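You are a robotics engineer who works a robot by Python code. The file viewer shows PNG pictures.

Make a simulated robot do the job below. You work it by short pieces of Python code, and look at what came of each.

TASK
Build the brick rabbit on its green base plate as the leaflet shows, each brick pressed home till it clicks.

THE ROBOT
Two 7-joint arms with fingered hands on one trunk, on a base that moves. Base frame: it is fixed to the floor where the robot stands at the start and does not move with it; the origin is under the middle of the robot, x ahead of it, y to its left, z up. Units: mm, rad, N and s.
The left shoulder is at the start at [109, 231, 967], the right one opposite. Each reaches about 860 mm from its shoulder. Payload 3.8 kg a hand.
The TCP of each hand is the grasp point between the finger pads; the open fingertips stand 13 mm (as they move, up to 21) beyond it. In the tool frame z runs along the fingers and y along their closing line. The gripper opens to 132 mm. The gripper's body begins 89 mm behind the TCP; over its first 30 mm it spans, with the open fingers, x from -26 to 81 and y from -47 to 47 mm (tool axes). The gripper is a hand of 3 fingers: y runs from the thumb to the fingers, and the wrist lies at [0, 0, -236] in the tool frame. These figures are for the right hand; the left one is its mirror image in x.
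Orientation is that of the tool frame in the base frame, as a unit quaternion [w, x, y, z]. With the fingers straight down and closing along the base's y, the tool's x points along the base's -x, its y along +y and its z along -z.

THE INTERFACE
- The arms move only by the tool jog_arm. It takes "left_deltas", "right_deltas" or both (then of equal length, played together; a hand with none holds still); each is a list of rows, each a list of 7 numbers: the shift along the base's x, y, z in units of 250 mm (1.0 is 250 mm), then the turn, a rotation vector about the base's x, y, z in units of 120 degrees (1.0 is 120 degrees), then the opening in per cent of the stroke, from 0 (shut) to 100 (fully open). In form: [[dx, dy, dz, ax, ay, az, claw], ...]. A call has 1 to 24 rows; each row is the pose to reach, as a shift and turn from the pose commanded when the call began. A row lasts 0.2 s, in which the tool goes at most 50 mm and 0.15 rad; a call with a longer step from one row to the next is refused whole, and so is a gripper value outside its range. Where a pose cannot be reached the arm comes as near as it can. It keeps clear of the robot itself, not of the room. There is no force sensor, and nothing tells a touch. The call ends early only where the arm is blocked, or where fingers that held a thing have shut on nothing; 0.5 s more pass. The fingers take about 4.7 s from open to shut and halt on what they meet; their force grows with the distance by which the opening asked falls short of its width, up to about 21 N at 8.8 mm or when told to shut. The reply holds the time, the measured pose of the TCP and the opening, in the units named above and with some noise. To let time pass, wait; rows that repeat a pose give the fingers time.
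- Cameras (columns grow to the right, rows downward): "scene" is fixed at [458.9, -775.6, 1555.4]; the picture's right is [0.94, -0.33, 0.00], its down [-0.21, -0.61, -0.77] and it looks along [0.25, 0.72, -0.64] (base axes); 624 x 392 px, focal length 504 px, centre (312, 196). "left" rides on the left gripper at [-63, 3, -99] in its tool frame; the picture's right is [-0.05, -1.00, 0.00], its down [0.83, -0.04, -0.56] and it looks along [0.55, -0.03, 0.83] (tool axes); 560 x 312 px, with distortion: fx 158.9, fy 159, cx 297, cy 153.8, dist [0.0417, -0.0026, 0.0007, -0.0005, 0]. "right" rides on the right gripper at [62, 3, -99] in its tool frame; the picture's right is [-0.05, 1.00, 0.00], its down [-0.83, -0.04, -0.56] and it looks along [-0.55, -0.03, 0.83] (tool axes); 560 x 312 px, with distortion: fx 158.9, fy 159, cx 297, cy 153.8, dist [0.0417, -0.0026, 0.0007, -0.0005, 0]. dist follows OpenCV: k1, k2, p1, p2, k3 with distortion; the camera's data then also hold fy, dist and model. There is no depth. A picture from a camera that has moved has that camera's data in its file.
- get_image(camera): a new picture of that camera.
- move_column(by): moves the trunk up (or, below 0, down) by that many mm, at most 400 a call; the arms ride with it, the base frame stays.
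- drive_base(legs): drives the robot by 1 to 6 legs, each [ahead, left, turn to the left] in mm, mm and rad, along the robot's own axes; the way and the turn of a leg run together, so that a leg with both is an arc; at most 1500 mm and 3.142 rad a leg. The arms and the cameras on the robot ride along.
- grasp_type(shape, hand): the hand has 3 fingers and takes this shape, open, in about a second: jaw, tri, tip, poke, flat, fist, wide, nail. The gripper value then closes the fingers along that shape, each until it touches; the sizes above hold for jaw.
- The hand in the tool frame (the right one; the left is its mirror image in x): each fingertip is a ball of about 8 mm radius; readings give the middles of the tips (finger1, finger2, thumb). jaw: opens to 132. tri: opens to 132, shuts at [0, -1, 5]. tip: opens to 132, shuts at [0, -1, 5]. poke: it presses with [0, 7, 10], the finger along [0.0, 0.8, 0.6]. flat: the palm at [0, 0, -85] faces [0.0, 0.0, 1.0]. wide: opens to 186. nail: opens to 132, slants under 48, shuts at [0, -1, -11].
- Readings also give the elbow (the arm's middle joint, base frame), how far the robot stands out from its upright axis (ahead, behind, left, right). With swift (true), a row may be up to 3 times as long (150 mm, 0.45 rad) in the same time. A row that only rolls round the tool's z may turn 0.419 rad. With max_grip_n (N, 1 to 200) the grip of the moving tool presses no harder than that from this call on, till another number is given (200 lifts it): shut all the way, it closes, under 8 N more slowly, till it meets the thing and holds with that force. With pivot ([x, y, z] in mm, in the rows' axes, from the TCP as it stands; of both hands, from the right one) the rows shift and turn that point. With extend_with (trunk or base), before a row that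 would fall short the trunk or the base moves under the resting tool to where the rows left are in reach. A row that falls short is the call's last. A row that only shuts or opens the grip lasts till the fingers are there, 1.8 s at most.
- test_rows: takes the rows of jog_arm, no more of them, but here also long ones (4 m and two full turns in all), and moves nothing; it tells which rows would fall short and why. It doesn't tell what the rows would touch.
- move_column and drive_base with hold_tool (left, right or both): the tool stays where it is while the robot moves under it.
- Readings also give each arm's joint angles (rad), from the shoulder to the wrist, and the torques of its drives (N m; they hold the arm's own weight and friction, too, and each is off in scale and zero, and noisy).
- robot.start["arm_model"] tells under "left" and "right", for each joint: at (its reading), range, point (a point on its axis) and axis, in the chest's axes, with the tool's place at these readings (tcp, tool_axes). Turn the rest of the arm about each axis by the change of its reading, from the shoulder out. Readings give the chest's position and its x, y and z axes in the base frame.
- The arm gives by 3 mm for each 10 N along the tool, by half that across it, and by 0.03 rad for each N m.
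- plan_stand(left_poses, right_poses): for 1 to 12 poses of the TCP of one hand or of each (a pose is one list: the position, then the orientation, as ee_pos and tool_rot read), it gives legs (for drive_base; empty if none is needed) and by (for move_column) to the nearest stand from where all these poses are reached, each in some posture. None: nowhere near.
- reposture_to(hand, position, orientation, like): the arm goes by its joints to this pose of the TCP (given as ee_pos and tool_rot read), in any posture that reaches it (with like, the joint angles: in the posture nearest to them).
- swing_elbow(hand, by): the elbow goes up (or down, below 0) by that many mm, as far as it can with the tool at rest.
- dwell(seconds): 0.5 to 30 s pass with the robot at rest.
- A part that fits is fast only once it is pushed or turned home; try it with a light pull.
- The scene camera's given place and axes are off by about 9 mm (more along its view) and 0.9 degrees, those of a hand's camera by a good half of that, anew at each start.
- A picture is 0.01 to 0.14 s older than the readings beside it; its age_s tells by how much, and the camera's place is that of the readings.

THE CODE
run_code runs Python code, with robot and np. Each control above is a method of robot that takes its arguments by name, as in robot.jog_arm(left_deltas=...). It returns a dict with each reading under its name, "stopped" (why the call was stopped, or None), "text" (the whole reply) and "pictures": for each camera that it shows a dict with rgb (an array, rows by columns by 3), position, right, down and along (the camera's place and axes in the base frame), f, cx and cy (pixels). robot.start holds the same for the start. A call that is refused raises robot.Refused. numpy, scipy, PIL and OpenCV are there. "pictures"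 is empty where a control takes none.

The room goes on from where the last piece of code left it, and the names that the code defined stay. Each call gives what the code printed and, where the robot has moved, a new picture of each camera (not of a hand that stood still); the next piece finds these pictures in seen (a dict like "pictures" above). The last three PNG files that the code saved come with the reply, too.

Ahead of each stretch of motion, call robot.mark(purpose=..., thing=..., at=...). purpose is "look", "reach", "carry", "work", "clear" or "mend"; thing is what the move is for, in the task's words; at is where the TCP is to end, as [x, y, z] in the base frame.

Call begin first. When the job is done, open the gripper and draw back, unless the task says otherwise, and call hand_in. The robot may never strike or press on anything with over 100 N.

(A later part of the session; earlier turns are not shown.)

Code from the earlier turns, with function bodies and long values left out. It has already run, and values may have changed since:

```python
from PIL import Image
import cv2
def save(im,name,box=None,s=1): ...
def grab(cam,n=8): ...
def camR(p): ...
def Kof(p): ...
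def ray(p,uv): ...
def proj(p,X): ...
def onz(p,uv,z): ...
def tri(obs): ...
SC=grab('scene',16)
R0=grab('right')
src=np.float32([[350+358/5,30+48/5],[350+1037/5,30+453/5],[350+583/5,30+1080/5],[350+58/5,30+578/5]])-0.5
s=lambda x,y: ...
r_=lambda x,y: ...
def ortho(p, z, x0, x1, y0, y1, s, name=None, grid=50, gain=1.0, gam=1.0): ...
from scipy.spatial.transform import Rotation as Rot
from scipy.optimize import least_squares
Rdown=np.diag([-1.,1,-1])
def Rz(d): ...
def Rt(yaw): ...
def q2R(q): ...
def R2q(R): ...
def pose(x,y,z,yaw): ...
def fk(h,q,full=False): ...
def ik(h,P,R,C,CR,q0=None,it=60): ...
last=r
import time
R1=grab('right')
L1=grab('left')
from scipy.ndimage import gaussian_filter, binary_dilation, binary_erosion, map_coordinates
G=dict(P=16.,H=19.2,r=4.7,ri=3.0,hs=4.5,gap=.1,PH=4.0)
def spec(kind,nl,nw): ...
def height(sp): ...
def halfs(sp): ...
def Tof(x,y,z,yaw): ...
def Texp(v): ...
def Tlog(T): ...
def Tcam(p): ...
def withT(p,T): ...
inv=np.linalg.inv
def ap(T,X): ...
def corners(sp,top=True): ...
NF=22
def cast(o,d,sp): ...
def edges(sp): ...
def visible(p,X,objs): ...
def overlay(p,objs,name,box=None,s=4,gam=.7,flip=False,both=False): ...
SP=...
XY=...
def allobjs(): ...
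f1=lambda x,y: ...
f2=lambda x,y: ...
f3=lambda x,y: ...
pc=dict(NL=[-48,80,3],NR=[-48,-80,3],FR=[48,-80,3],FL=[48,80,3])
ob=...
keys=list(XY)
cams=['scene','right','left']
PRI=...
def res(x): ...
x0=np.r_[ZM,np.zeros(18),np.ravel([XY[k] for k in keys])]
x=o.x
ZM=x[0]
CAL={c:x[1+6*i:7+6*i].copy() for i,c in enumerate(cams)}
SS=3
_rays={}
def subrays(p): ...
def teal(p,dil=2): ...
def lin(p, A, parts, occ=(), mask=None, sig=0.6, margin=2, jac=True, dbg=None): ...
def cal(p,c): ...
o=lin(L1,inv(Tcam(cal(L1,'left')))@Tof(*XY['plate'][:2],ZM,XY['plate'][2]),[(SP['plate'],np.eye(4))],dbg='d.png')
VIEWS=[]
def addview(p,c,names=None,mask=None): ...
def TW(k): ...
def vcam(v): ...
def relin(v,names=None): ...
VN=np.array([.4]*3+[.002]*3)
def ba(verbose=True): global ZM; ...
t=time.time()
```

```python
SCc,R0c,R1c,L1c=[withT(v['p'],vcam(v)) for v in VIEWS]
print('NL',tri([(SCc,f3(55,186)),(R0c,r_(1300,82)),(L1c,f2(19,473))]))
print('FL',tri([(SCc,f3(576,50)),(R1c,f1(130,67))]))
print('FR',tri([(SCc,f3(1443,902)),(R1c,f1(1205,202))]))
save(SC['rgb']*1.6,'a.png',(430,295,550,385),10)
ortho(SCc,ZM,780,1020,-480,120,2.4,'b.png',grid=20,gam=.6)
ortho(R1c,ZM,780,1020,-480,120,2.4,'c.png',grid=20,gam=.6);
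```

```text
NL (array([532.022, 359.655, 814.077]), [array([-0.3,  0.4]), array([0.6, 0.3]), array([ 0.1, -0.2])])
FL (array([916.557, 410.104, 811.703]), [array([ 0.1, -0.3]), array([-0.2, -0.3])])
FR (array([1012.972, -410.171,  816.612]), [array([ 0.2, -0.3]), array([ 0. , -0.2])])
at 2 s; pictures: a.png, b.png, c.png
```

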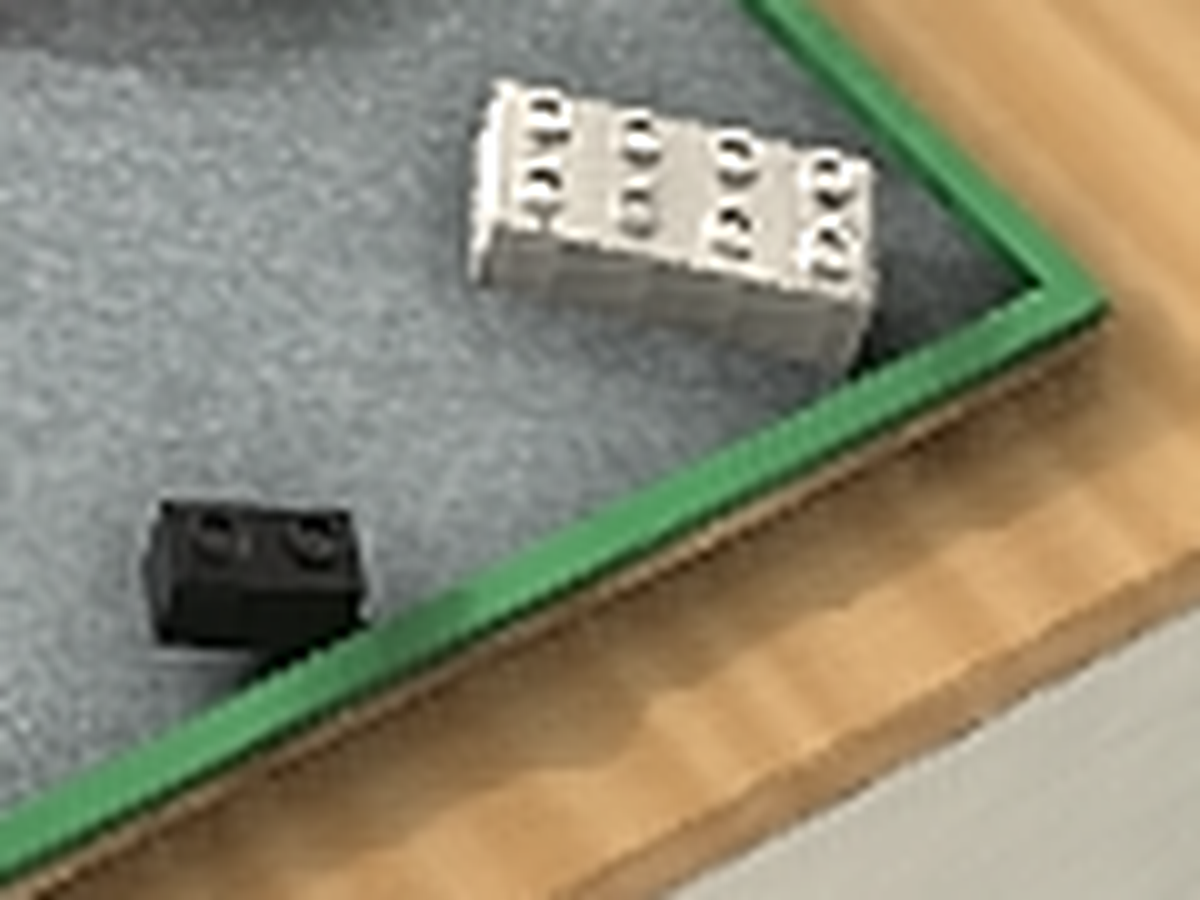

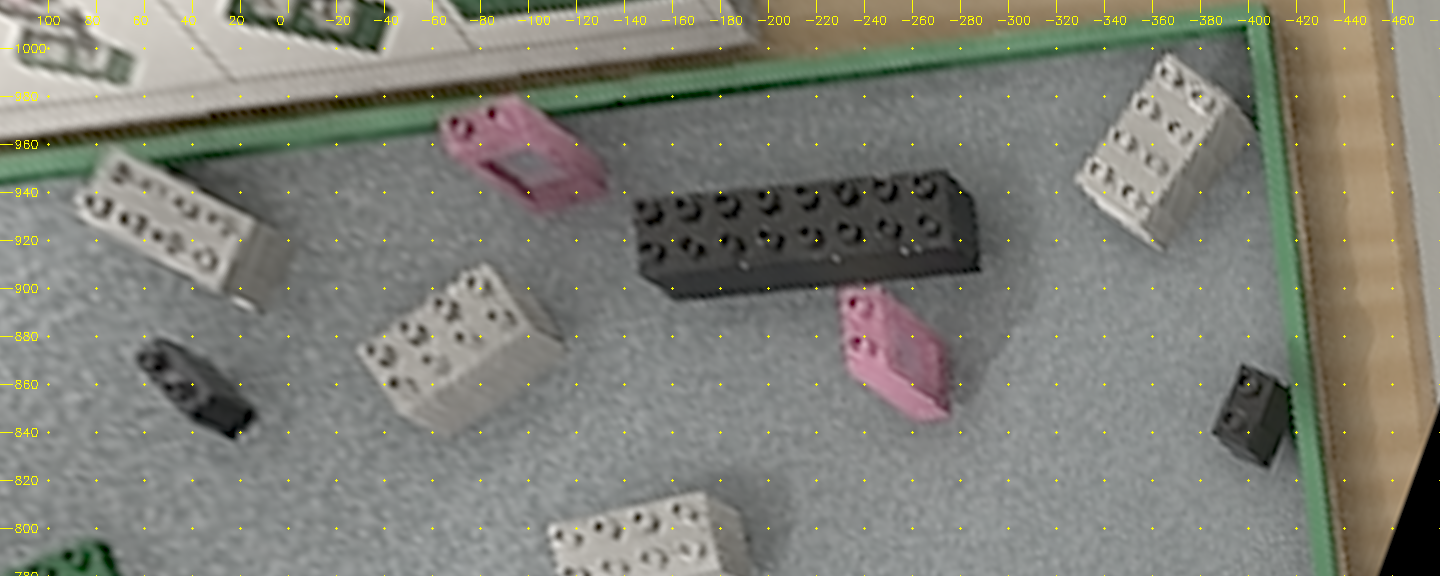

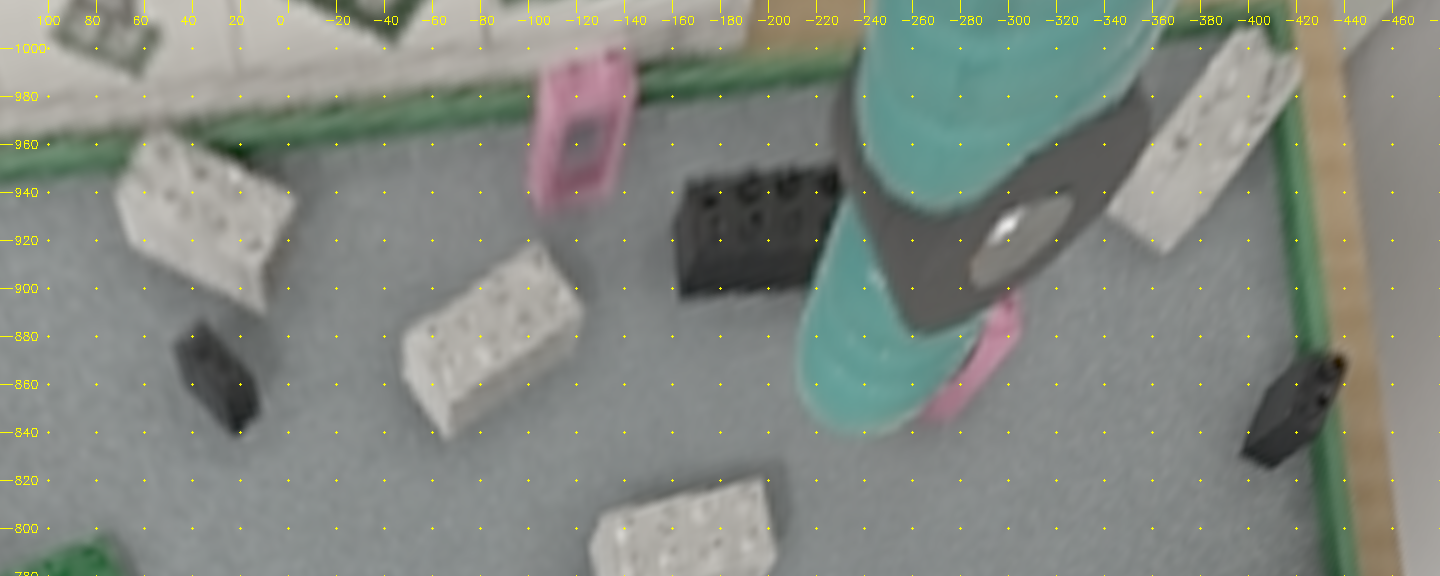

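```python
from scipy.spatial.transform import Slerp
from scipy.ndimage import gaussian_filter1d
MNT={}
for h,pp,rr in [('right',[62.3,3,-98.6],[[-.0525,.9986,0],[-.8304,-.0435,-.5554],[-.5546,-.0295,.8316]]),('left',[-62.5,3,-98.6],[[-.0515,-.9986,0],[.8305,-.043,-.5553],[.5546,-.029,.8316]])]:
    MNT[h]=Tcam(dict(position=np.array(pp),right=rr[0],down=rr[1],along=rr[2]))
def Tread(r,h='right'):
    T=np.eye(4); T[:3,:3]=q2R(r[h+'_tool_rot']); T[:3,3]=r[h+'_ee_pos']; return T
def TT(x,y,z,yaw):
    T=np.eye(4); T[:3,:3]=Rt(yaw); T[:3,3]=[x,y,z]; return T
def mid(A,B): return A@Texp(Tlog(inv(A)@B)/2)
CMD={'right':mid(Tread(last),Tcam(R1)@inv(MNT['right'])),'left':mid(Tread(last,'left'),Tcam(L1)@inv(MNT['left']))}
OP={'right':132.,'left':132.}
def desc(T,tool=True):
    R=T[:3,:3]@Rdown if tool else T[:3,:3]
    e=Rot.from_matrix(R).as_euler('ZYX',degrees=True); return 'pos %s yaw %.2f pitch %.2f roll %.2f'%(T[:3,3].round(2),*e)
def mkrows(h,wps,op=None,n=None,v=40,w=.125,opspan=(0,1),blend=15):
    C=CMD[h]; pts=[np.zeros(6)]
    for T in wps: pts.append(np.r_[T[:3,3]-C[:3,3],Rot.from_matrix(T[:3,:3]@C[:3,:3].T).as_rotvec()])
    pts=np.array(pts); d=np.diff(pts,axis=0)
    c=np.r_[0,np.cumsum(np.maximum(np.maximum(np.linalg.norm(d[:,:3],axis=1)/v,np.linalg.norm(d[:,3:],axis=1)/w),1e-6))]
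    N=400; s_=np.linspace(0,c[-1],N); Pp=np.array([np.interp(s_,c,pts[:,i]) for i in range(6)]).T
    if len(wps)>1 and blend:
        ext=np.r_[2*Pp[0]-Pp[:0:-1],Pp,2*Pp[-1]-Pp[-2::-1]]
        Pp=gaussian_filter1d(ext,min(blend/v/c[-1]*N,N/5),axis=0)[N-1:2*N-1]
    o0=OP[h]; o1=o0 if op is None else op
    if n is None: n=int(min(24,max(1,np.ceil(c[-1]*1.2),np.ceil(abs(o1-o0)/5.6/(opspan[1]-opspan[0])))))
    k=np.arange(n)+.5; ramp=max(n*.2,.5); sp=np.minimum(1,np.minimum(k,n-k)/ramp); u=np.cumsum(sp)/sp.sum()
    rows=[]
    for i,ui in enumerate(u):
        x=np.array([np.interp(ui*c[-1],s_,Pp[:,j]) for j in range(6)])
        o=o0+(o1-o0)*np.clip(((i+1)/n-opspan[0])/(opspan[1]-opspan[0]),0,1)
        rows.append([float(a) for a in np.r_[x[:3]/250,x[3:]/np.radians(120),np.clip(o/1.32,0,100)]])
    return rows,o1
LOG=[]
def wrench(r,h='right',ref=None):
    p,R,pts,ax=fk(h,r[h+'_joint angles'],True); CR=np.array(r['chest axes']).T
    J=np.r_[CR@np.cross(ax,p-pts).T/1000,CR@ax.T]
    dt=np.array(r[h+'_joint torques'])-np.array(ref[h+'_joint torques'])
    sg=np.array([.6,.6,.4,.4,.1,.1,.1])
    A=np.r_[J.T/sg[:,None],np.diag([.01]*3+[3]*3)]
    return np.linalg.lstsq(A,np.r_[dt/sg,np.zeros(6)],rcond=None)[0]
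def report(r,h='right'):
    print('t',r['clock'],'stopped',r['stopped'],'|',desc(Tread(r,h)),'| off',(Tread(r,h)[:3,3]-CMD[h][:3,3]).round(1),'w',r[h+'_gripper_width'],r[h+'_fingertips'])
def go(wps,op=None,h='right',other=None,test=False,kw={},**k):
    global last
    if isinstance(wps,np.ndarray): wps=[wps]
    rows,o1=mkrows(h,wps,op,**k); a={h+'_deltas':rows}
    if other:
        h2='left' if h=='right' else 'right'; rows2,o2=mkrows(h2,other[0],other[1],n=len(rows)); a[h2+'_deltas']=rows2
    if test: print(len(rows),robot.test_rows(**a)['text']); return
    r=robot.jog_arm(**a,**kw); last=r
    CMD[h]=wps[-1].copy(); OP[h]=o1
    if other: CMD[h2]=other[0][-1].copy(); OP[h2]=o2; report(r,h2)
    LOG.append(({a:b for a,b in r.items() if a!='pictures'},CMD[h].copy()))
    report(r,h)
    if r['stopped']: print(r['text']); raise RuntimeError('stopped')
    return r
go(TT(875,10,925,30),100,other=([TT(570,340,970,125)],132),n=17,test=True)
go([TT(875,10,925,30),TT(917,30,830,63),TT(719,130,1000,22),TT(737,278,830,-11),TT(597,145,830,87),TT(719,130,1000,112)],100,n=24,test=True)
```

```text
17 every row is in reach
left fingertips at the last pose, as now bent (base frame): [[503.0, 308.0, 965.0], [516.0, 288.0, 965.0], [632.0, 383.0, 966.0]]
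right fingertips at the last pose, as now bent (base frame): [[828.0, 68.0, 920.0], [848.0, 80.0, 920.0], [913.0, -55.0, 921.0]]
24 right hand would fall short: row 15, 16, 17, 18, 19, 20, 21, 22, 23, 24 (row 15: the arm would meet the other arm; short by 21.0 mm and 0.192 rad; another posture of the arm reaches the last pose; with extend_with the robot looks for a place from which the rows are in reach)
right fingertips at the last pose, as now bent (base frame): [[655.0, 91.0, 995.0], [646.0, 114.0, 995.0], [789.0, 159.0, 996.0]]
at 2 s; pictures: scene
```

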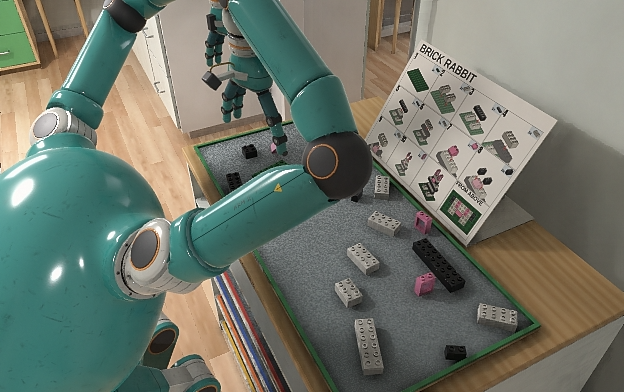

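```python
robot.mark(purpose='reach',thing='white 2x4 brick (first foot)',at=[917,30,827])
go(TT(885,18,915,40),90,other=([TT(565,355,970,124)],132),n=17)
R2=grab('right'); L2=grab('left')
save(R2['rgb'][::-1,::-1]*1.2,'r.png',s=2.7)
```

```text
t 5.9 stopped None | pos [565.1 354.9 970.9] yaw 123.69 pitch -0.11 roll -0.20 | off [ 0.1 -0.1  0.9] w 132.0 [[-12.4, 74.3, 5.0], [12.0, 73.7, 5.4], [0.3, -74.6, 3.8]]
t 5.9 stopped None | pos [884.9  18.5 914.9] yaw 39.99 pitch 0.11 roll 0.04 | off [-0.1  0.5 -0.1] w 89.1 [[12.4, 51.7, 5.3], [-12.6, 52.1, 5.2], [-0.3, -53.2, 5.5]]
at 6 s; pictures: scene, right, left, r.png
```

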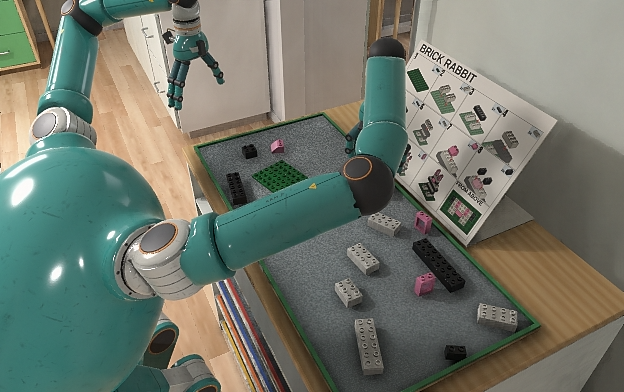

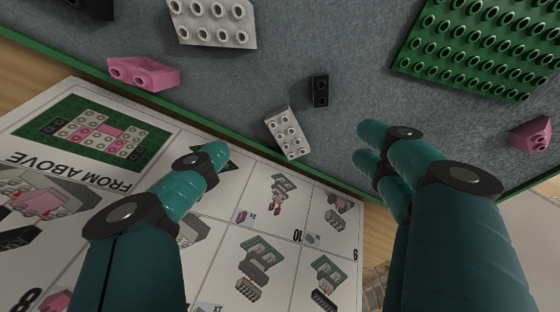

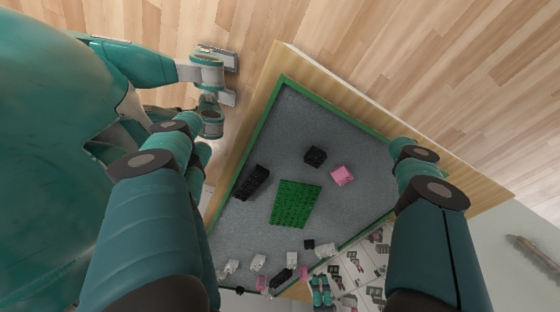

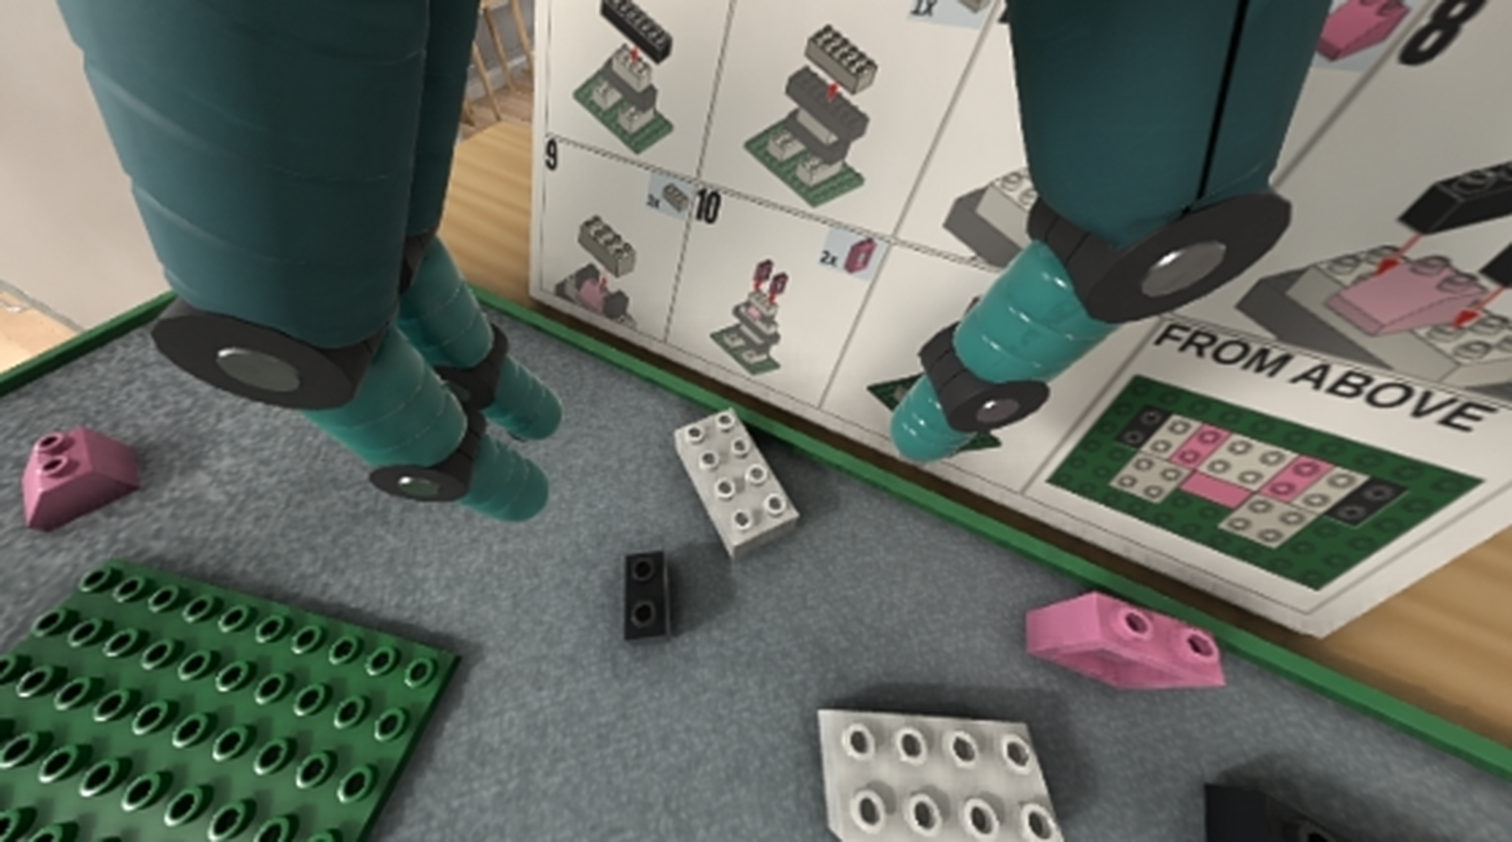

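```python
g=lambda x,y:np.array([560-x/2.7-.5,312-y/2.7-.5])
R2c=cal(R2,'right')
BL=tri([(SCc,src[3]),(R2c,g(529,296))])[0]; BR=tri([(SCc,src[2]),(R2c,g(1322,637))])[0]
e=(BR-BL); e[2]=0; e/=np.linalg.norm(e); d=ray(SCc,src[0])[0]; TL=SCc['position']+d*((BL-SCc['position'])@e)/(d@e); print(BL,BR,TL)
def leaf(p,name,a=(0,1),b=(0,1),W=1400):
    H=int(W*.73*(b[1]-b[0])/(a[1]-a[0])); A,B=np.meshgrid(np.linspace(*a,W),np.linspace(b[1],b[0],H))
    X=BL+A.reshape(-1,1)*(BR-BL)+B.reshape(-1,1)*(TL-BL); uv=proj(p,X); dd=X-p['position']; uv[dd@p['along']<.35*np.linalg.norm(dd,axis=1)]=-9
    uv=uv.reshape(H,W,2).astype(np.float32)
    save(255*(np.clip(cv2.remap(p['rgb'].astype(np.float32),uv[...,0],uv[...,1],cv2.INTER_CUBIC),0,255)/220)**.75,name)
leaf(R2c,'leaf.png',b=(0,.7))
v2=addview(R2,'right'); v3=addview(L2,'left',['plate','K6','K22','S','K2a','W4c','W3','W4b'])
for it in range(3):
    for v in (v2,v3): relin(v)
    ba(it==2)
for k in ['W4b','plate']:
    lin(R2,inv(vcam(v2))@TW(k),[(SP[k],np.eye(4))],jac=False,dbg=k+'.png')
```

```text
[998.946 322.158 732.706] [1007.353 -190.058  806.044] [1154.802  324.716 1026.792]
rms 0.63 ZM 809.17+-3.32
rms 0.65 ZM 809.17+-3.32
rms 0.66 ZM 809.23+-3.32
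scene [ 2.28 -2.59 -3.5   2.56 -0.08  8.59] [2.71 2.65 2.31 2.06 2.72 2.53]
right [ 3.17 -0.2   6.79  5.55  6.7   4.55] [0.6  2.03 2.88 1.43 1.65 2.21]
left [-0.06  3.1  -0.12 -3.5   2.8   1.47] [0.54 1.9  2.78 1.57 2.12 2.42]
{'plate': [717.7, 131.4, 22.5], 'W4a': [915.8, 32.4, 62.7], 'W4b': [866.6, -81.8, -55.2], 'W4c': [782.4, -159.1, -77.6], 'W4d': [948.2, -369.7, -35.8], 'W3': [721.8, -228.7, -82.6], 'W6': [709.2, -346.4, 75.8], 'K8': [914.6, -224.4, -84.5], 'K6': [595.1, 146.8, 87.6], 'K2a': [851.8, 29.0, 42.4], 'K2b': [840.1, -406.6, -23.1], 'K22': [661.4, 281.7, 4.4], 'S': [735.0, 279.1, -11.3], 'Ea': [940.1, -115.8, -70.7], 'Eb': [860.3, -266.1, 4.4]}
scene [ 0.01 -0.01 -0.    0.07 -0.    0.24] {'plate': 1.9, 'W4a': 1.8, 'W4b': 1.3, 'W4c': 1.2, 'W4d': 0.7, 'W3': 1.5, 'W6': 2.1, 'K8': 0.9, 'K6': 0.9, 'K2a': 1.2, 'K2b': 0.8, 'K22': 1.5, 'S': 1.9, 'Ea': 1.4, 'Eb': 0.9}
right [-0.14 -0.04 -0.02  0.21 -0.16  0.16] {'plate': 1.2, 'W4a': 1.1, 'W4b': 1.5, 'W4c': 1.7, 'W4d': 1.6, 'W3': 0.9, 'W6': 2.0, 'K8': 1.2, 'K6': 1.3, 'K2a': 1.4, 'K2b': 1.8, 'Ea': 1.7, 'Eb': 1.7}
right [ 0.27  0.08  0.02  0.83  0.35 -0.42] {'plate': 2.7, 'W4a': 1.1, 'W4b': 1.0, 'W4c': 0.7, 'W4d': 2.0, 'W3': 1.0, 'W6': 2.4, 'K8': 1.3, 'K6': 1.9, 'K2a': 1.1, 'K2b': 1.2, 'Ea': 2.0, 'Eb': 1.5}
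left [ 0.02 -0.1   0.15 -1.09 -1.22  2.36] {'plate': 5.0, 'W4b': 1.9, 'W4c': 0.8, 'W3': 0.6, 'W6': 0.6, 'K6': 1.9, 'K2a': 2.8, 'K22': 0.8, 'S': 1.5}
right [-0.11 -0.04  0.03 -0.59  0.36  0.63] {'plate': 5.3, 'W4a': 2.5, 'W4b': 4.0, 'K2a': 0.9, 'S': 2.4, 'Ea': 3.9}
left [-0.02  0.13 -0.15  0.8   1.45 -2.24] {'plate': 4.1, 'K6': 2.5, 'K22': 3.1, 'S': 3.1, 'K2a': 1.3, 'W4c': 1.7, 'W3': 1.4, 'W4b': 1.7}
at 6 s; pictures: leaf.png, W4b.png, plate.png
```

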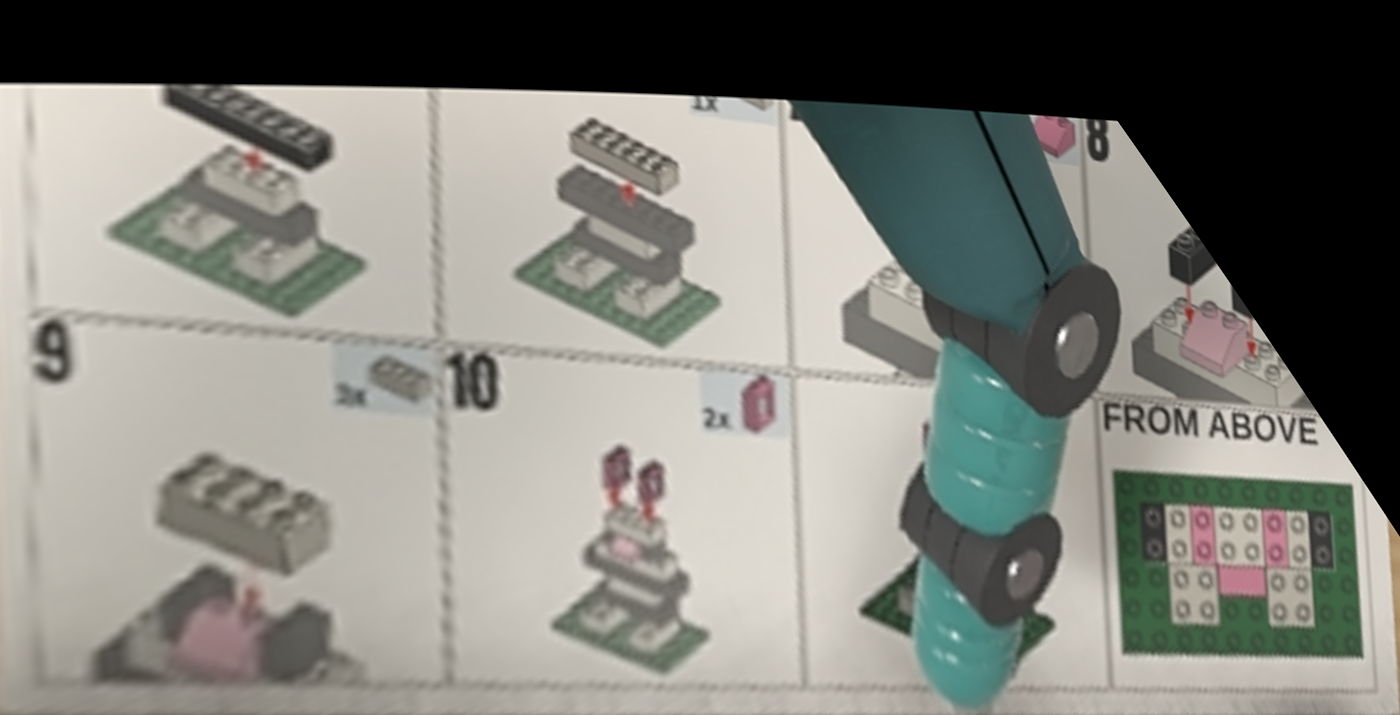

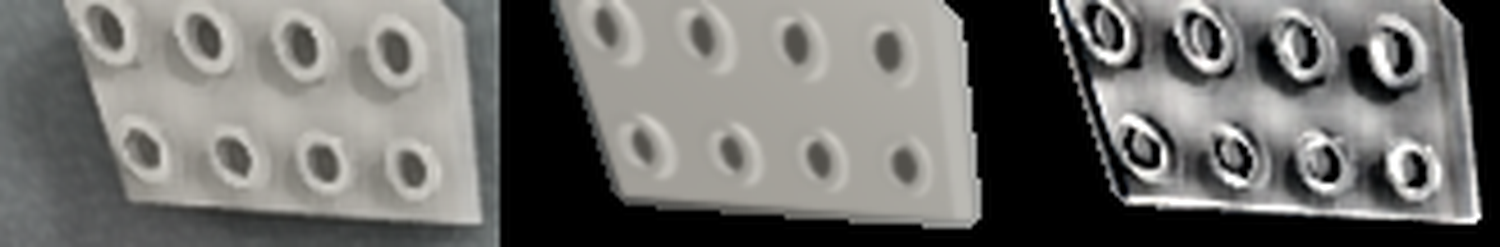

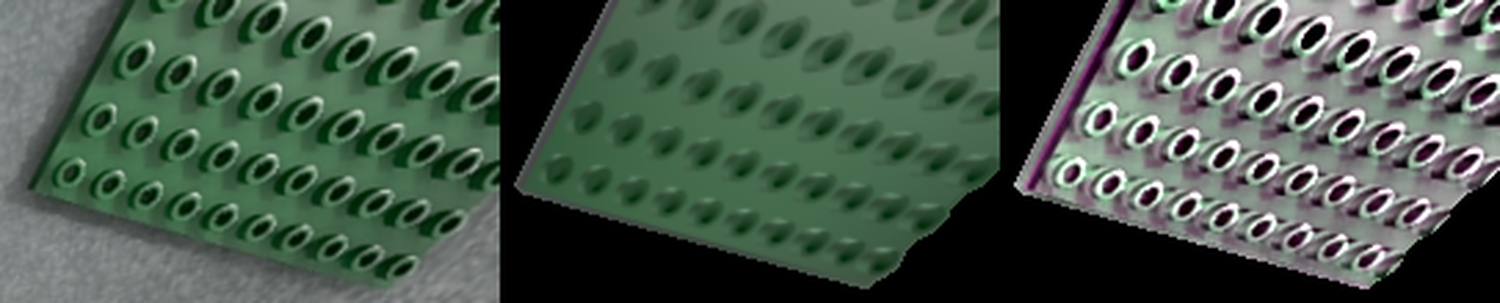

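```python
def fitfree(p,A,parts,n=6,**k):
    for i in range(n):
        o=lin(p,A,parts,**k); A=A@Texp(o['d']*(1.5 if i<n-2 else 1))
    o['B']=A; return o
p=withT(R2,vcam(v2))
overlay(p,allobjs(),'a.png',(380,0,560,160),4.3,both=True)
overlay(p,allobjs(),'b.png',(95,0,345,170),6)
save(255*(R2['rgb']/255)**.7,'c.png',(95,0,345,170),6)
```

```text
at 6 s; pictures: a.png, b.png, c.png
```

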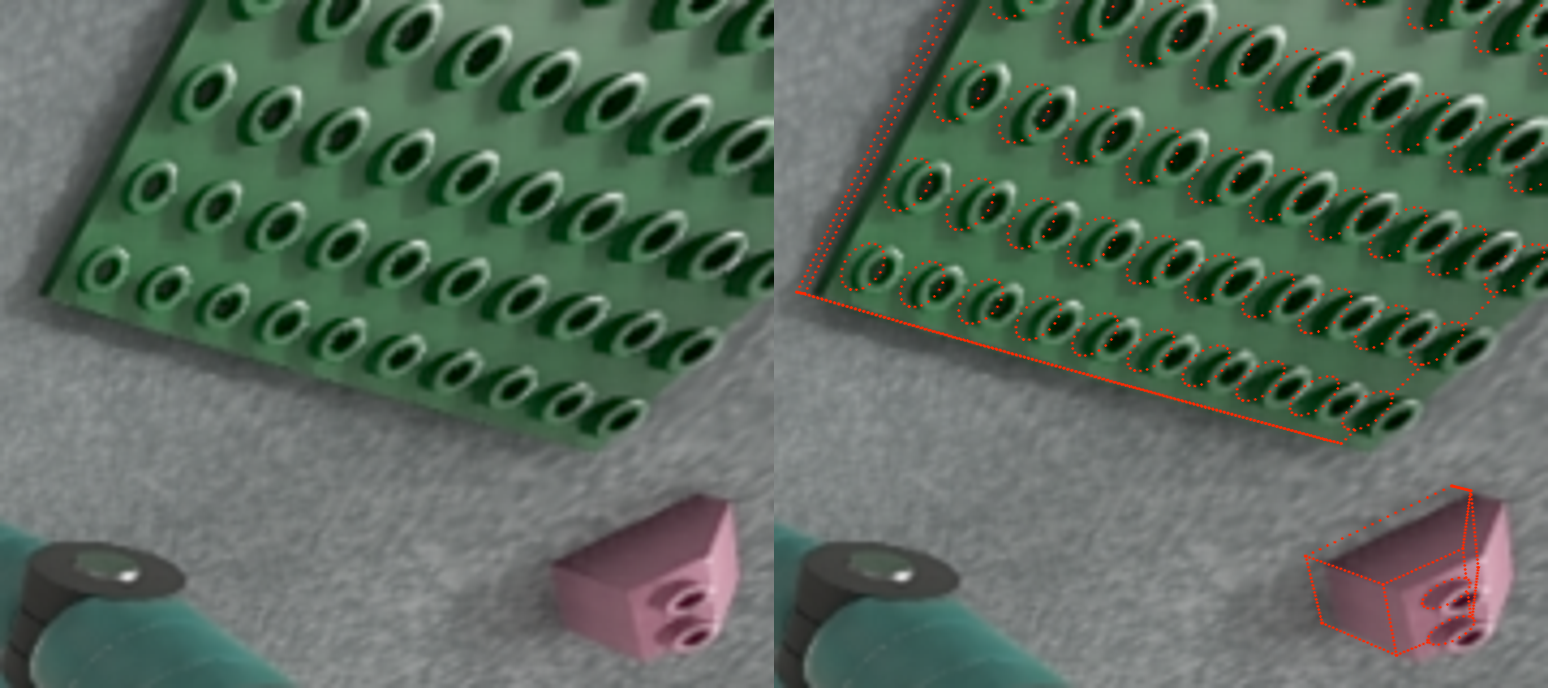

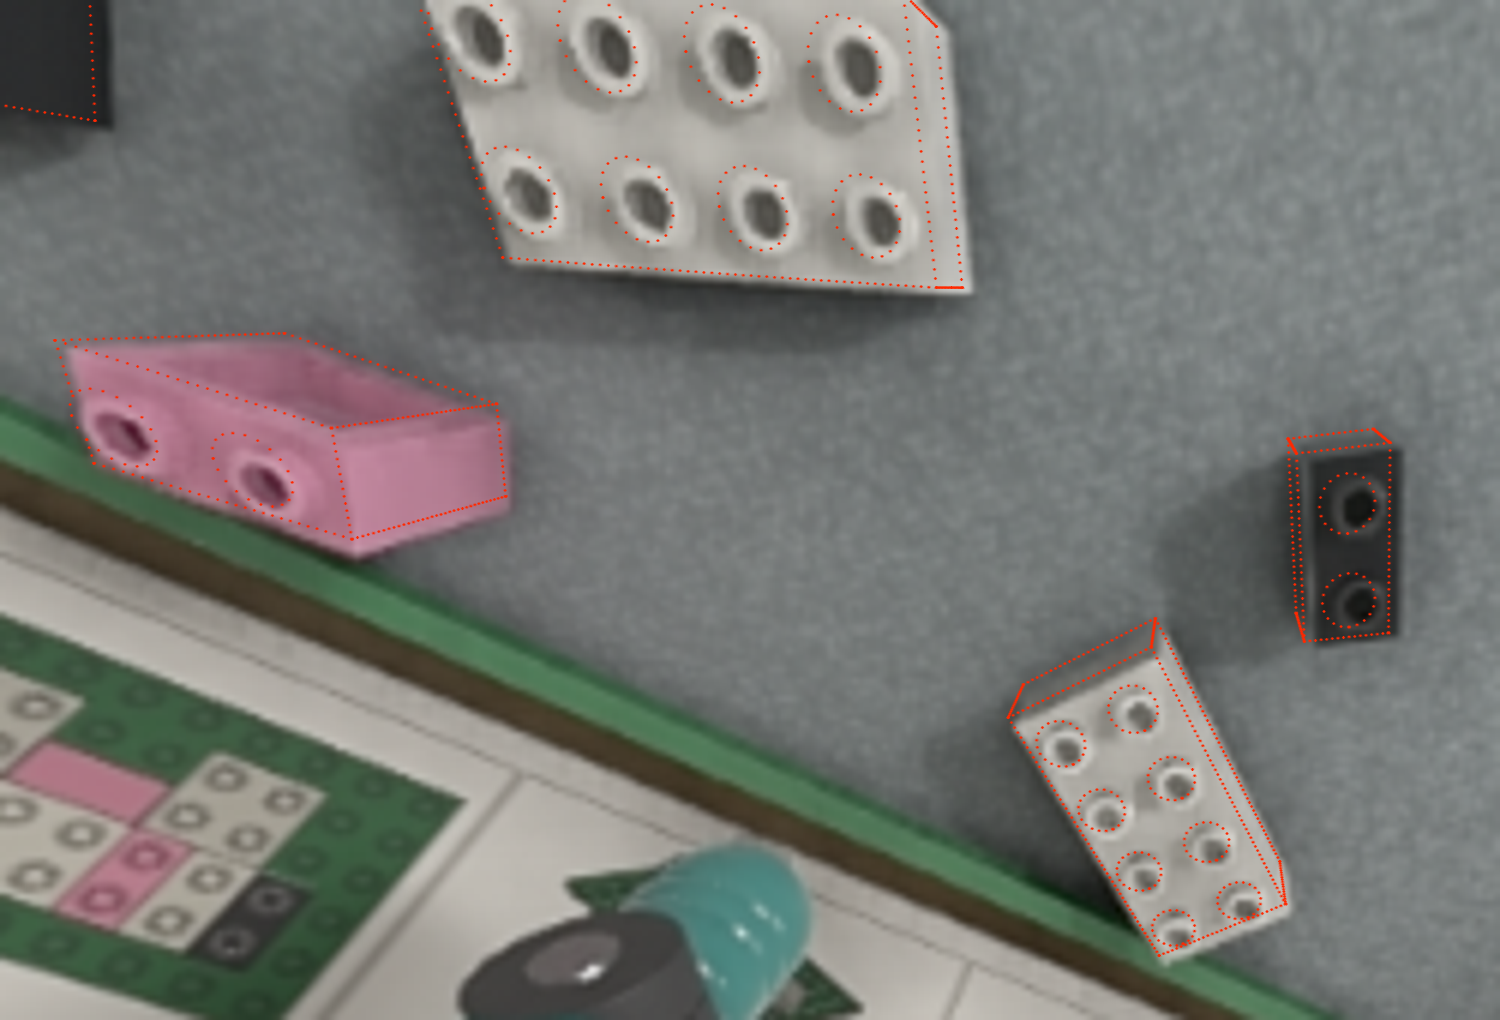

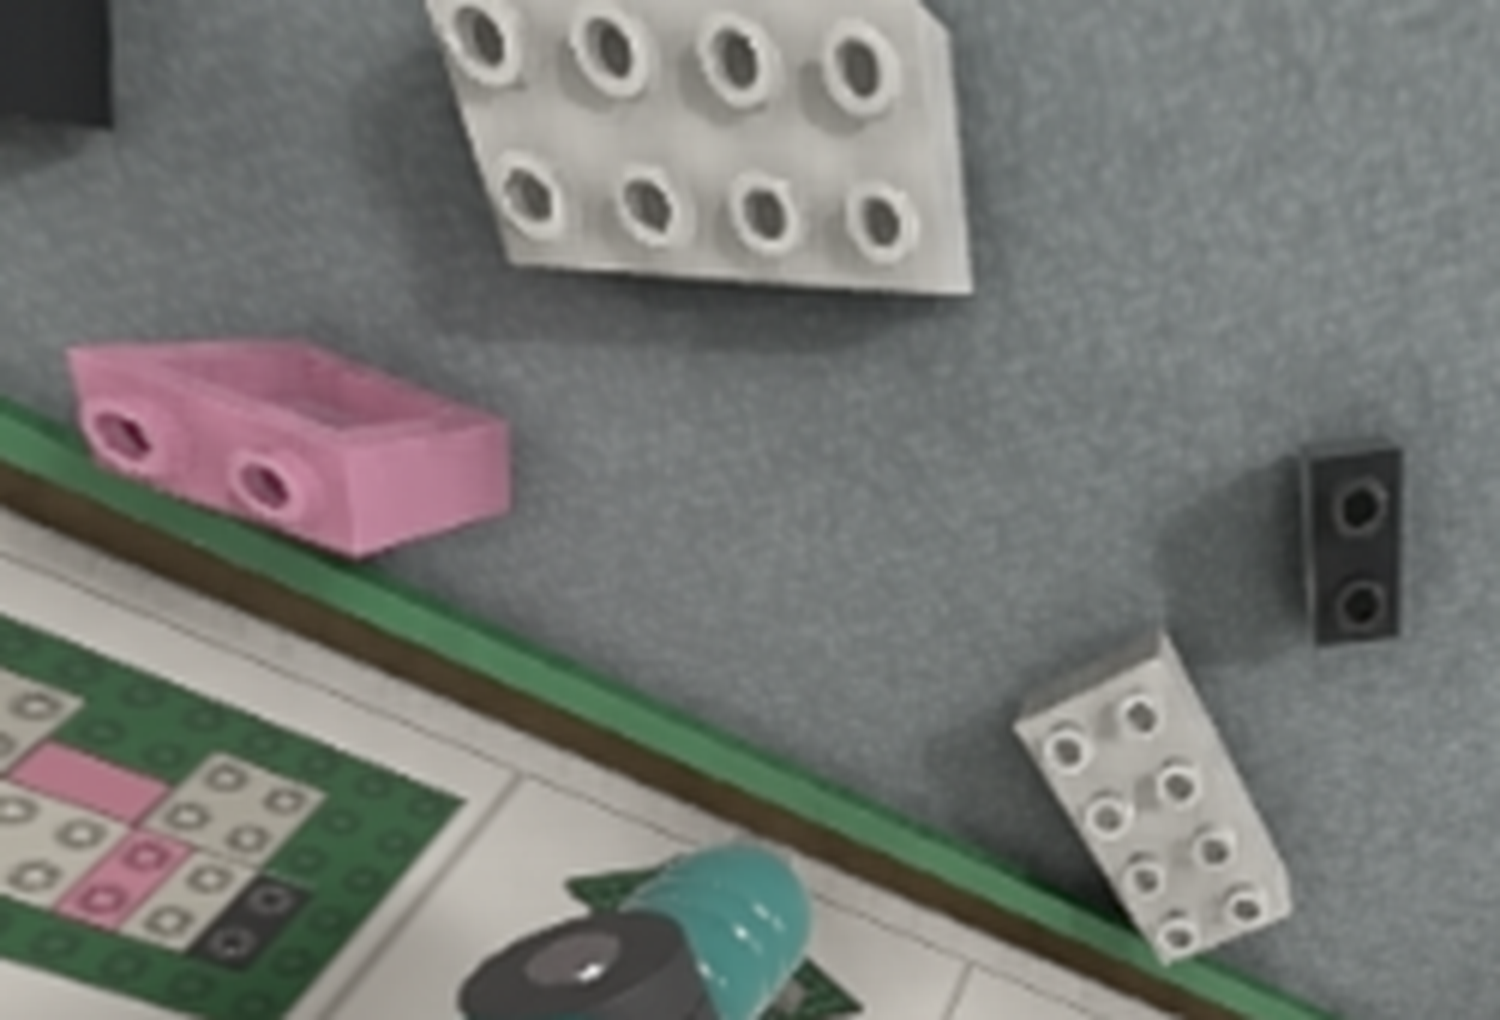

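```python
_cast0=cast
def cast(o,d,sp):
    t,c,F=_cast0(o,d,sp); F[:,9]+=F[:,10]; F[:,10]=0; F[:,13]=0; F[:,14]=0
    if G.get('simple'): F[:,0]+=F[:,7]; F[:,7]=0; F[:,11:13]=0; F[:,17:]=0
    return t,c,F
def blurred(p,b):
    q=dict(p); q['rgb']=gaussian_filter(p['rgb'],(b,b,0)); return q
def fitfree(p,A,parts,n=4,coarse=4,**k):
    G['simple']=True; q=blurred(p,1.2); k2=dict(k); k2.update(sig=1.35,margin=5,dbg=None)
    try:
        for i in range(coarse):
            o=lin(q,A,parts,**k2); W=inv(o['C']); A=A@Texp(np.linalg.solve(W+np.diag([.1]*3+[1e4,1e4,500]),W@o['d']))
    finally: G['simple']=False
    for i in range(n):
        o=lin(p,A,parts,**k); A=A@Texp(o['d'])
    o['B']=A; return o
FF={}
for k in ['K2a','Ea','S','W4a','W4b','plate']:
    o=fitfree(R2,Texp([1.5,1,0,0,0,0])@inv(vcam(v2))@TW(k),[(SP[k],np.eye(4))],dbg=k+'.png'); FF[k]=o
    print(k,desc(vcam(v2)@o['B'],False),XY[k],o['rms'],o['d'])
```

```text
K2a pos [850.81  31.39 810.07] yaw 42.76 pitch 0.02 roll 1.25 [851.807  29.012  42.433] 5.221256580422276 [-0.06  -0.084  0.121 -0.003  0.002  0.   ]
Ea pos [ 942.07 -115.39  809.31] yaw -74.94 pitch -1.83 roll 1.45 [ 940.082 -115.83   -70.683] 10.44627793149446 [ 0.099  0.1   -0.235 -0.     0.002  0.   ]
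S pos [735.86 274.28 816.17] yaw -10.67 pitch 1.56 roll -0.96 [735.025 279.149 -11.281] 11.615211749650149 [-0.124 -0.28   0.162 -0.001  0.006  0.011]
W4a pos [916.13  34.61 811.  ] yaw 62.71 pitch -0.88 roll -0.34 [915.765  32.439  62.746] 11.514280960277986 [ 0.14  -0.016 -0.22   0.002 -0.002  0.001]
W4b pos [865.99 -79.61 811.15] yaw -55.23 pitch -0.43 roll 0.45 [866.611 -81.816 -55.243] 15.754083733180805 [-0.023  0.017  0.032  0.001  0.    -0.   ]
plate pos [717.02 133.93 810.5 ] yaw 22.46 pitch 0.80 roll 0.28 [717.656 131.411  22.55 ] 20.582376984121797 [-0.005 -0.115  0.241  0.003 -0.    -0.001]
at 6 s; pictures: W4a.png, W4b.png, plate.png
```

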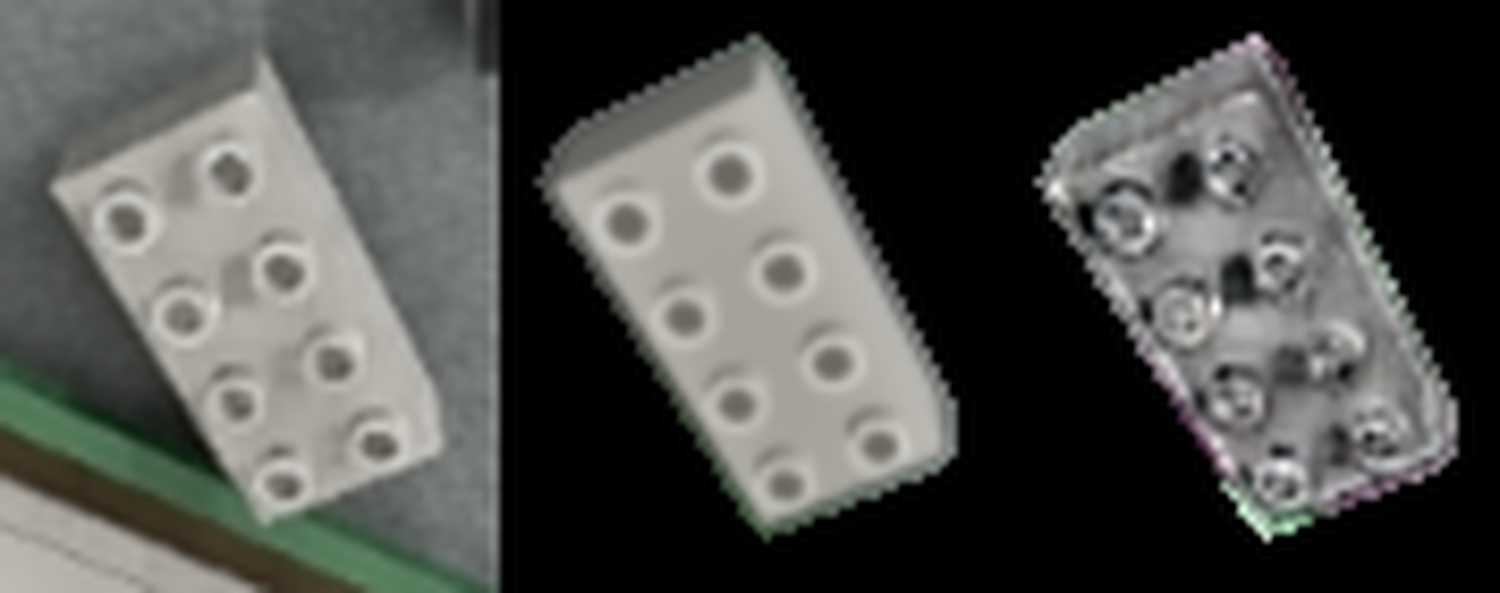

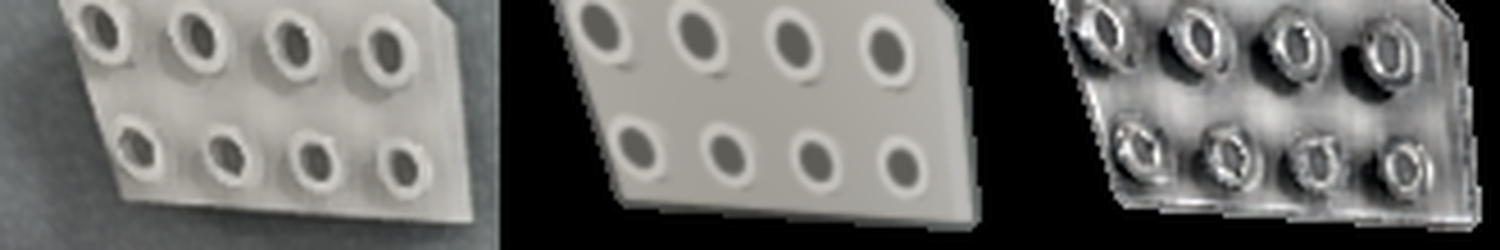

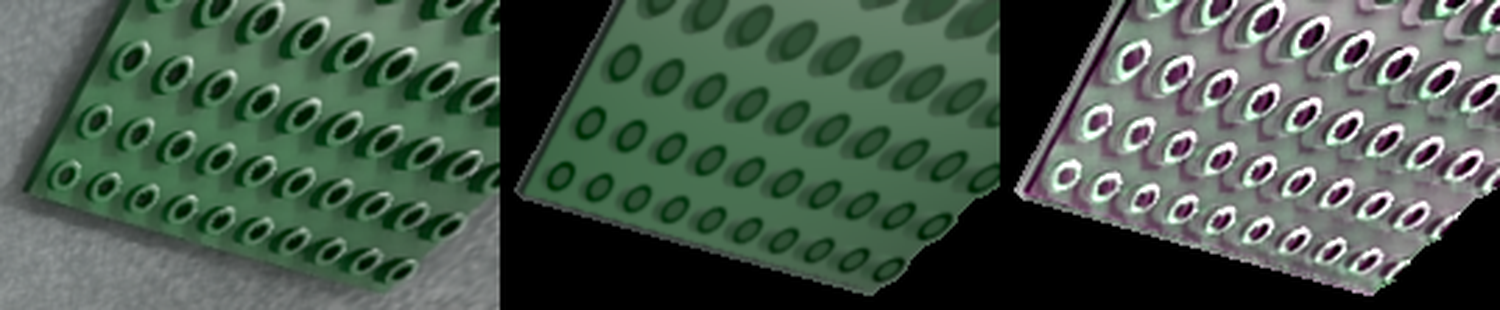

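```python
def studs(sp):
    P=G['P']; return np.array([[(i-sp['nl']/2+.5)*P,(j-sp['nw']/2+.5)*P,height(sp)+G['hs']] for i in range(1 if sp['kind']=='slope' else 0,sp['nl']) for j in range(sp['nw'])])
def findstuds(p,A,sp,occ=(),mask=None,rad=5,thr=.5):
    p0=withT(p,np.eye(4)); S=studs(sp); gray=p['rgb'].mean(2).astype(np.float32); H,W=gray.shape
    st=.2; n=int(4.2/st); a=np.arange(-n,n+1)*st; rr=np.hypot(*np.meshgrid(a,a)); tm=(rr<4.2).astype(np.float32)
    T=np.tanh((rr-G['ri'])/.7).astype(np.float32); m=n+int(rad/st); b=np.arange(-m,m+1)*st; BX,BY=np.meshgrid(b,b); out=[]
    ring=np.array([[4,0,0],[-4,0,0],[0,4,0],[0,-4,0]])
    for s0 in S:
        X=ap(A,s0+ring); uv=proj(p0,X)
        if not visible(p0,X,occ).all() or uv.min()<1 or uv[:,0].max()>W-2 or uv[:,1].max()>H-2: continue
        if mask is not None and mask[uv[:,1].round().astype(int),uv[:,0].round().astype(int)].any(): continue
        uv=proj(p0,ap(A,s0+np.c_[BX.ravel(),BY.ravel(),0*BX.ravel()])).reshape(BX.shape+(2,))
        im=map_coordinates(gray,[uv[...,1],uv[...,0]],order=1,mode='nearest').astype(np.float32)
        c=np.nan_to_num(cv2.matchTemplate(im-im.mean(),T,cv2.TM_CCOEFF_NORMED,mask=tm)); i,j=np.unravel_index(c.argmax(),c.shape)
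        if c[i,j]<thr or min(i,j)==0 or max(i,j)==len(c)-1: continue
        dj=.5*(c[i,j-1]-c[i,j+1])/(c[i,j-1]-2*c[i,j]+c[i,j+1]); di=.5*(c[i-1,j]-c[i+1,j])/(c[i-1,j]-2*c[i,j]+c[i+1,j])
        off=(np.array([j+dj,i+di])-(len(c)-1)/2)*st
        out.append((s0,proj(p0,ap(A,s0+[off[0],off[1],0]))[0],off,c[i,j]))
    return out
def pnp(p,A,fs,pri=[20,20,20,.1,.1,.2]):
    p0=withT(p,np.eye(4)); X=np.array([f[0] for f in fs]); U=np.array([f[1] for f in fs])
    o=least_squares(lambda x:np.r_[((proj(p0,ap(A@Texp(x),X))-U)/.2).ravel(),x/pri],np.zeros(6),loss='soft_l1',x_scale=[1,1,1,.01,.01,.01])
    return A@Texp(o.x),np.median(np.abs(o.fun[:-6]))*.2
G['ri']=2.6
A=FF['plate']['B']
for i in range(2):
    fs=findstuds(R2,A,SP['plate'],rad=7-4*i); A,e=pnp(R2,A,fs); print(len(fs),e,desc(vcam(v2)@A,False))
FF['plate']['B']=A
for k in ['W4a','W4b']:
    fs=findstuds(R2,FF[k]['B'],SP[k]); A,e=pnp(R2,FF[k]['B'],fs); print(len(fs),e,desc(vcam(v2)@A,False)); FF[k]['B']=A
def scan(key,vals,ks=('plate','W4a','W4b'),sig=.5):
    old=G[key]; h0={k:height(SP[k])+G['hs'] for k in ks}
    for val in vals:
        G[key]=val
        print(key,val,[round(lin(R2,FF[k]['B']@Texp([0,0,h0[k]-height(SP[k])-G['hs'],0,0,0]),[(SP[k],np.eye(4))],jac=False,sig=sig,margin=3)['rms'],2) for k in ks])
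    G[key]=old
scan('ri',[2.3,2.5,2.7,2.9]); scan('r',[4.2,4.5,4.8,5.1]); scan('hs',[3,3.5,4,4.5,5]); scan('PH',[2,3,4,5,6]); scan('gap',[0,.1,.2,.4]); scan('H',[18,19.2,20.4])
for sg in [.3,.4,.5,.6,.7]: scan('H',[19.2],sig=sg)
```

```text
35 0.04658929089671915 pos [717.17 133.96 813.98] yaw 22.35 pitch 0.16 roll 0.44
34 0.05103028963058165 pos [717.22 133.88 814.08] yaw 22.36 pitch 0.15 roll 0.40
8 0.05550648177992912 pos [915.28  33.94 812.53] yaw 62.34 pitch -0.01 roll -0.27
6 0.026013322677670203 pos [865.9  -79.22 811.37] yaw -55.27 pitch 0.14 roll 0.82
ri 2.3 [np.float64(16.19), np.float64(11.74), np.float64(17.67)]
ri 2.5 [np.float64(15.48), np.float64(11.19), np.float64(16.21)]
ri 2.7 [np.float64(14.98), np.float64(10.93), np.float64(15.35)]
ri 2.9 [np.float64(14.7), np.float64(11.0), np.float64(15.49)]
r 4.2 [np.float64(16.37), np.float64(11.52), np.float64(16.04)]
r 4.5 [np.float64(15.39), np.float64(11.1), np.float64(15.7)]
r 4.8 [np.float64(15.26), np.float64(11.06), np.float64(15.72)]
r 5.1 [np.float64(15.87), np.float64(11.41), np.float64(16.11)]
hs 3 [np.float64(16.77), np.float64(12.38), np.float64(15.84)]
hs 3.5 [np.float64(16.03), np.float64(11.61), np.float64(15.5)]
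hs 4 [np.float64(15.49), np.float64(11.09), np.float64(15.44)]
hs 4.5 [np.float64(15.22), np.float64(11.03), np.float64(15.67)]
hs 5 [np.float64(15.17), np.float64(11.51), np.float64(16.07)]
PH 2 [np.float64(15.28), np.float64(11.03), np.float64(15.67)]
PH 3 [np.float64(15.25), np.float64(11.03), np.float64(15.67)]
PH 4 [np.float64(15.22), np.float64(11.03), np.float64(15.67)]
PH 5 [np.float64(15.18), np.float64(11.03), np.float64(15.67)]
PH 6 [np.float64(15.16), np.float64(11.03), np.float64(15.67)]
gap 0 [np.float64(15.21), np.float64(11.25), np.float64(15.65)]
gap 0.1 [np.float64(15.22), np.float64(11.03), np.float64(15.67)]
gap 0.2 [np.float64(15.23), np.float64(11.07), np.float64(15.65)]
gap 0.4 [np.float64(15.26), np.float64(11.58), np.float64(16.15)]
H 18 [np.float64(15.22), np.float64(10.97), np.float64(15.52)]
H 19.2 [np.float64(15.22), np.float64(11.03), np.float64(15.67)]
H 20.4 [np.float64(15.22), np.float64(11.35), np.float64(15.98)]
H 19.2 [np.float64(15.67), np.float64(11.25), np.float64(16.08)]
H 19.2 [np.float64(15.47), np.float64(11.05), np.float64(15.87)]
H 19.2 [np.float64(15.22), np.float64(11.03), np.float64(15.67)]
H 19.2 [np.float64(15.1), np.float64(11.41), np.float64(15.69)]
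H 19.2 [np.float64(15.08), np.float64(11.96), np.float64(15.86)]
at 6 s; pictures: none, as the robot has not moved
```

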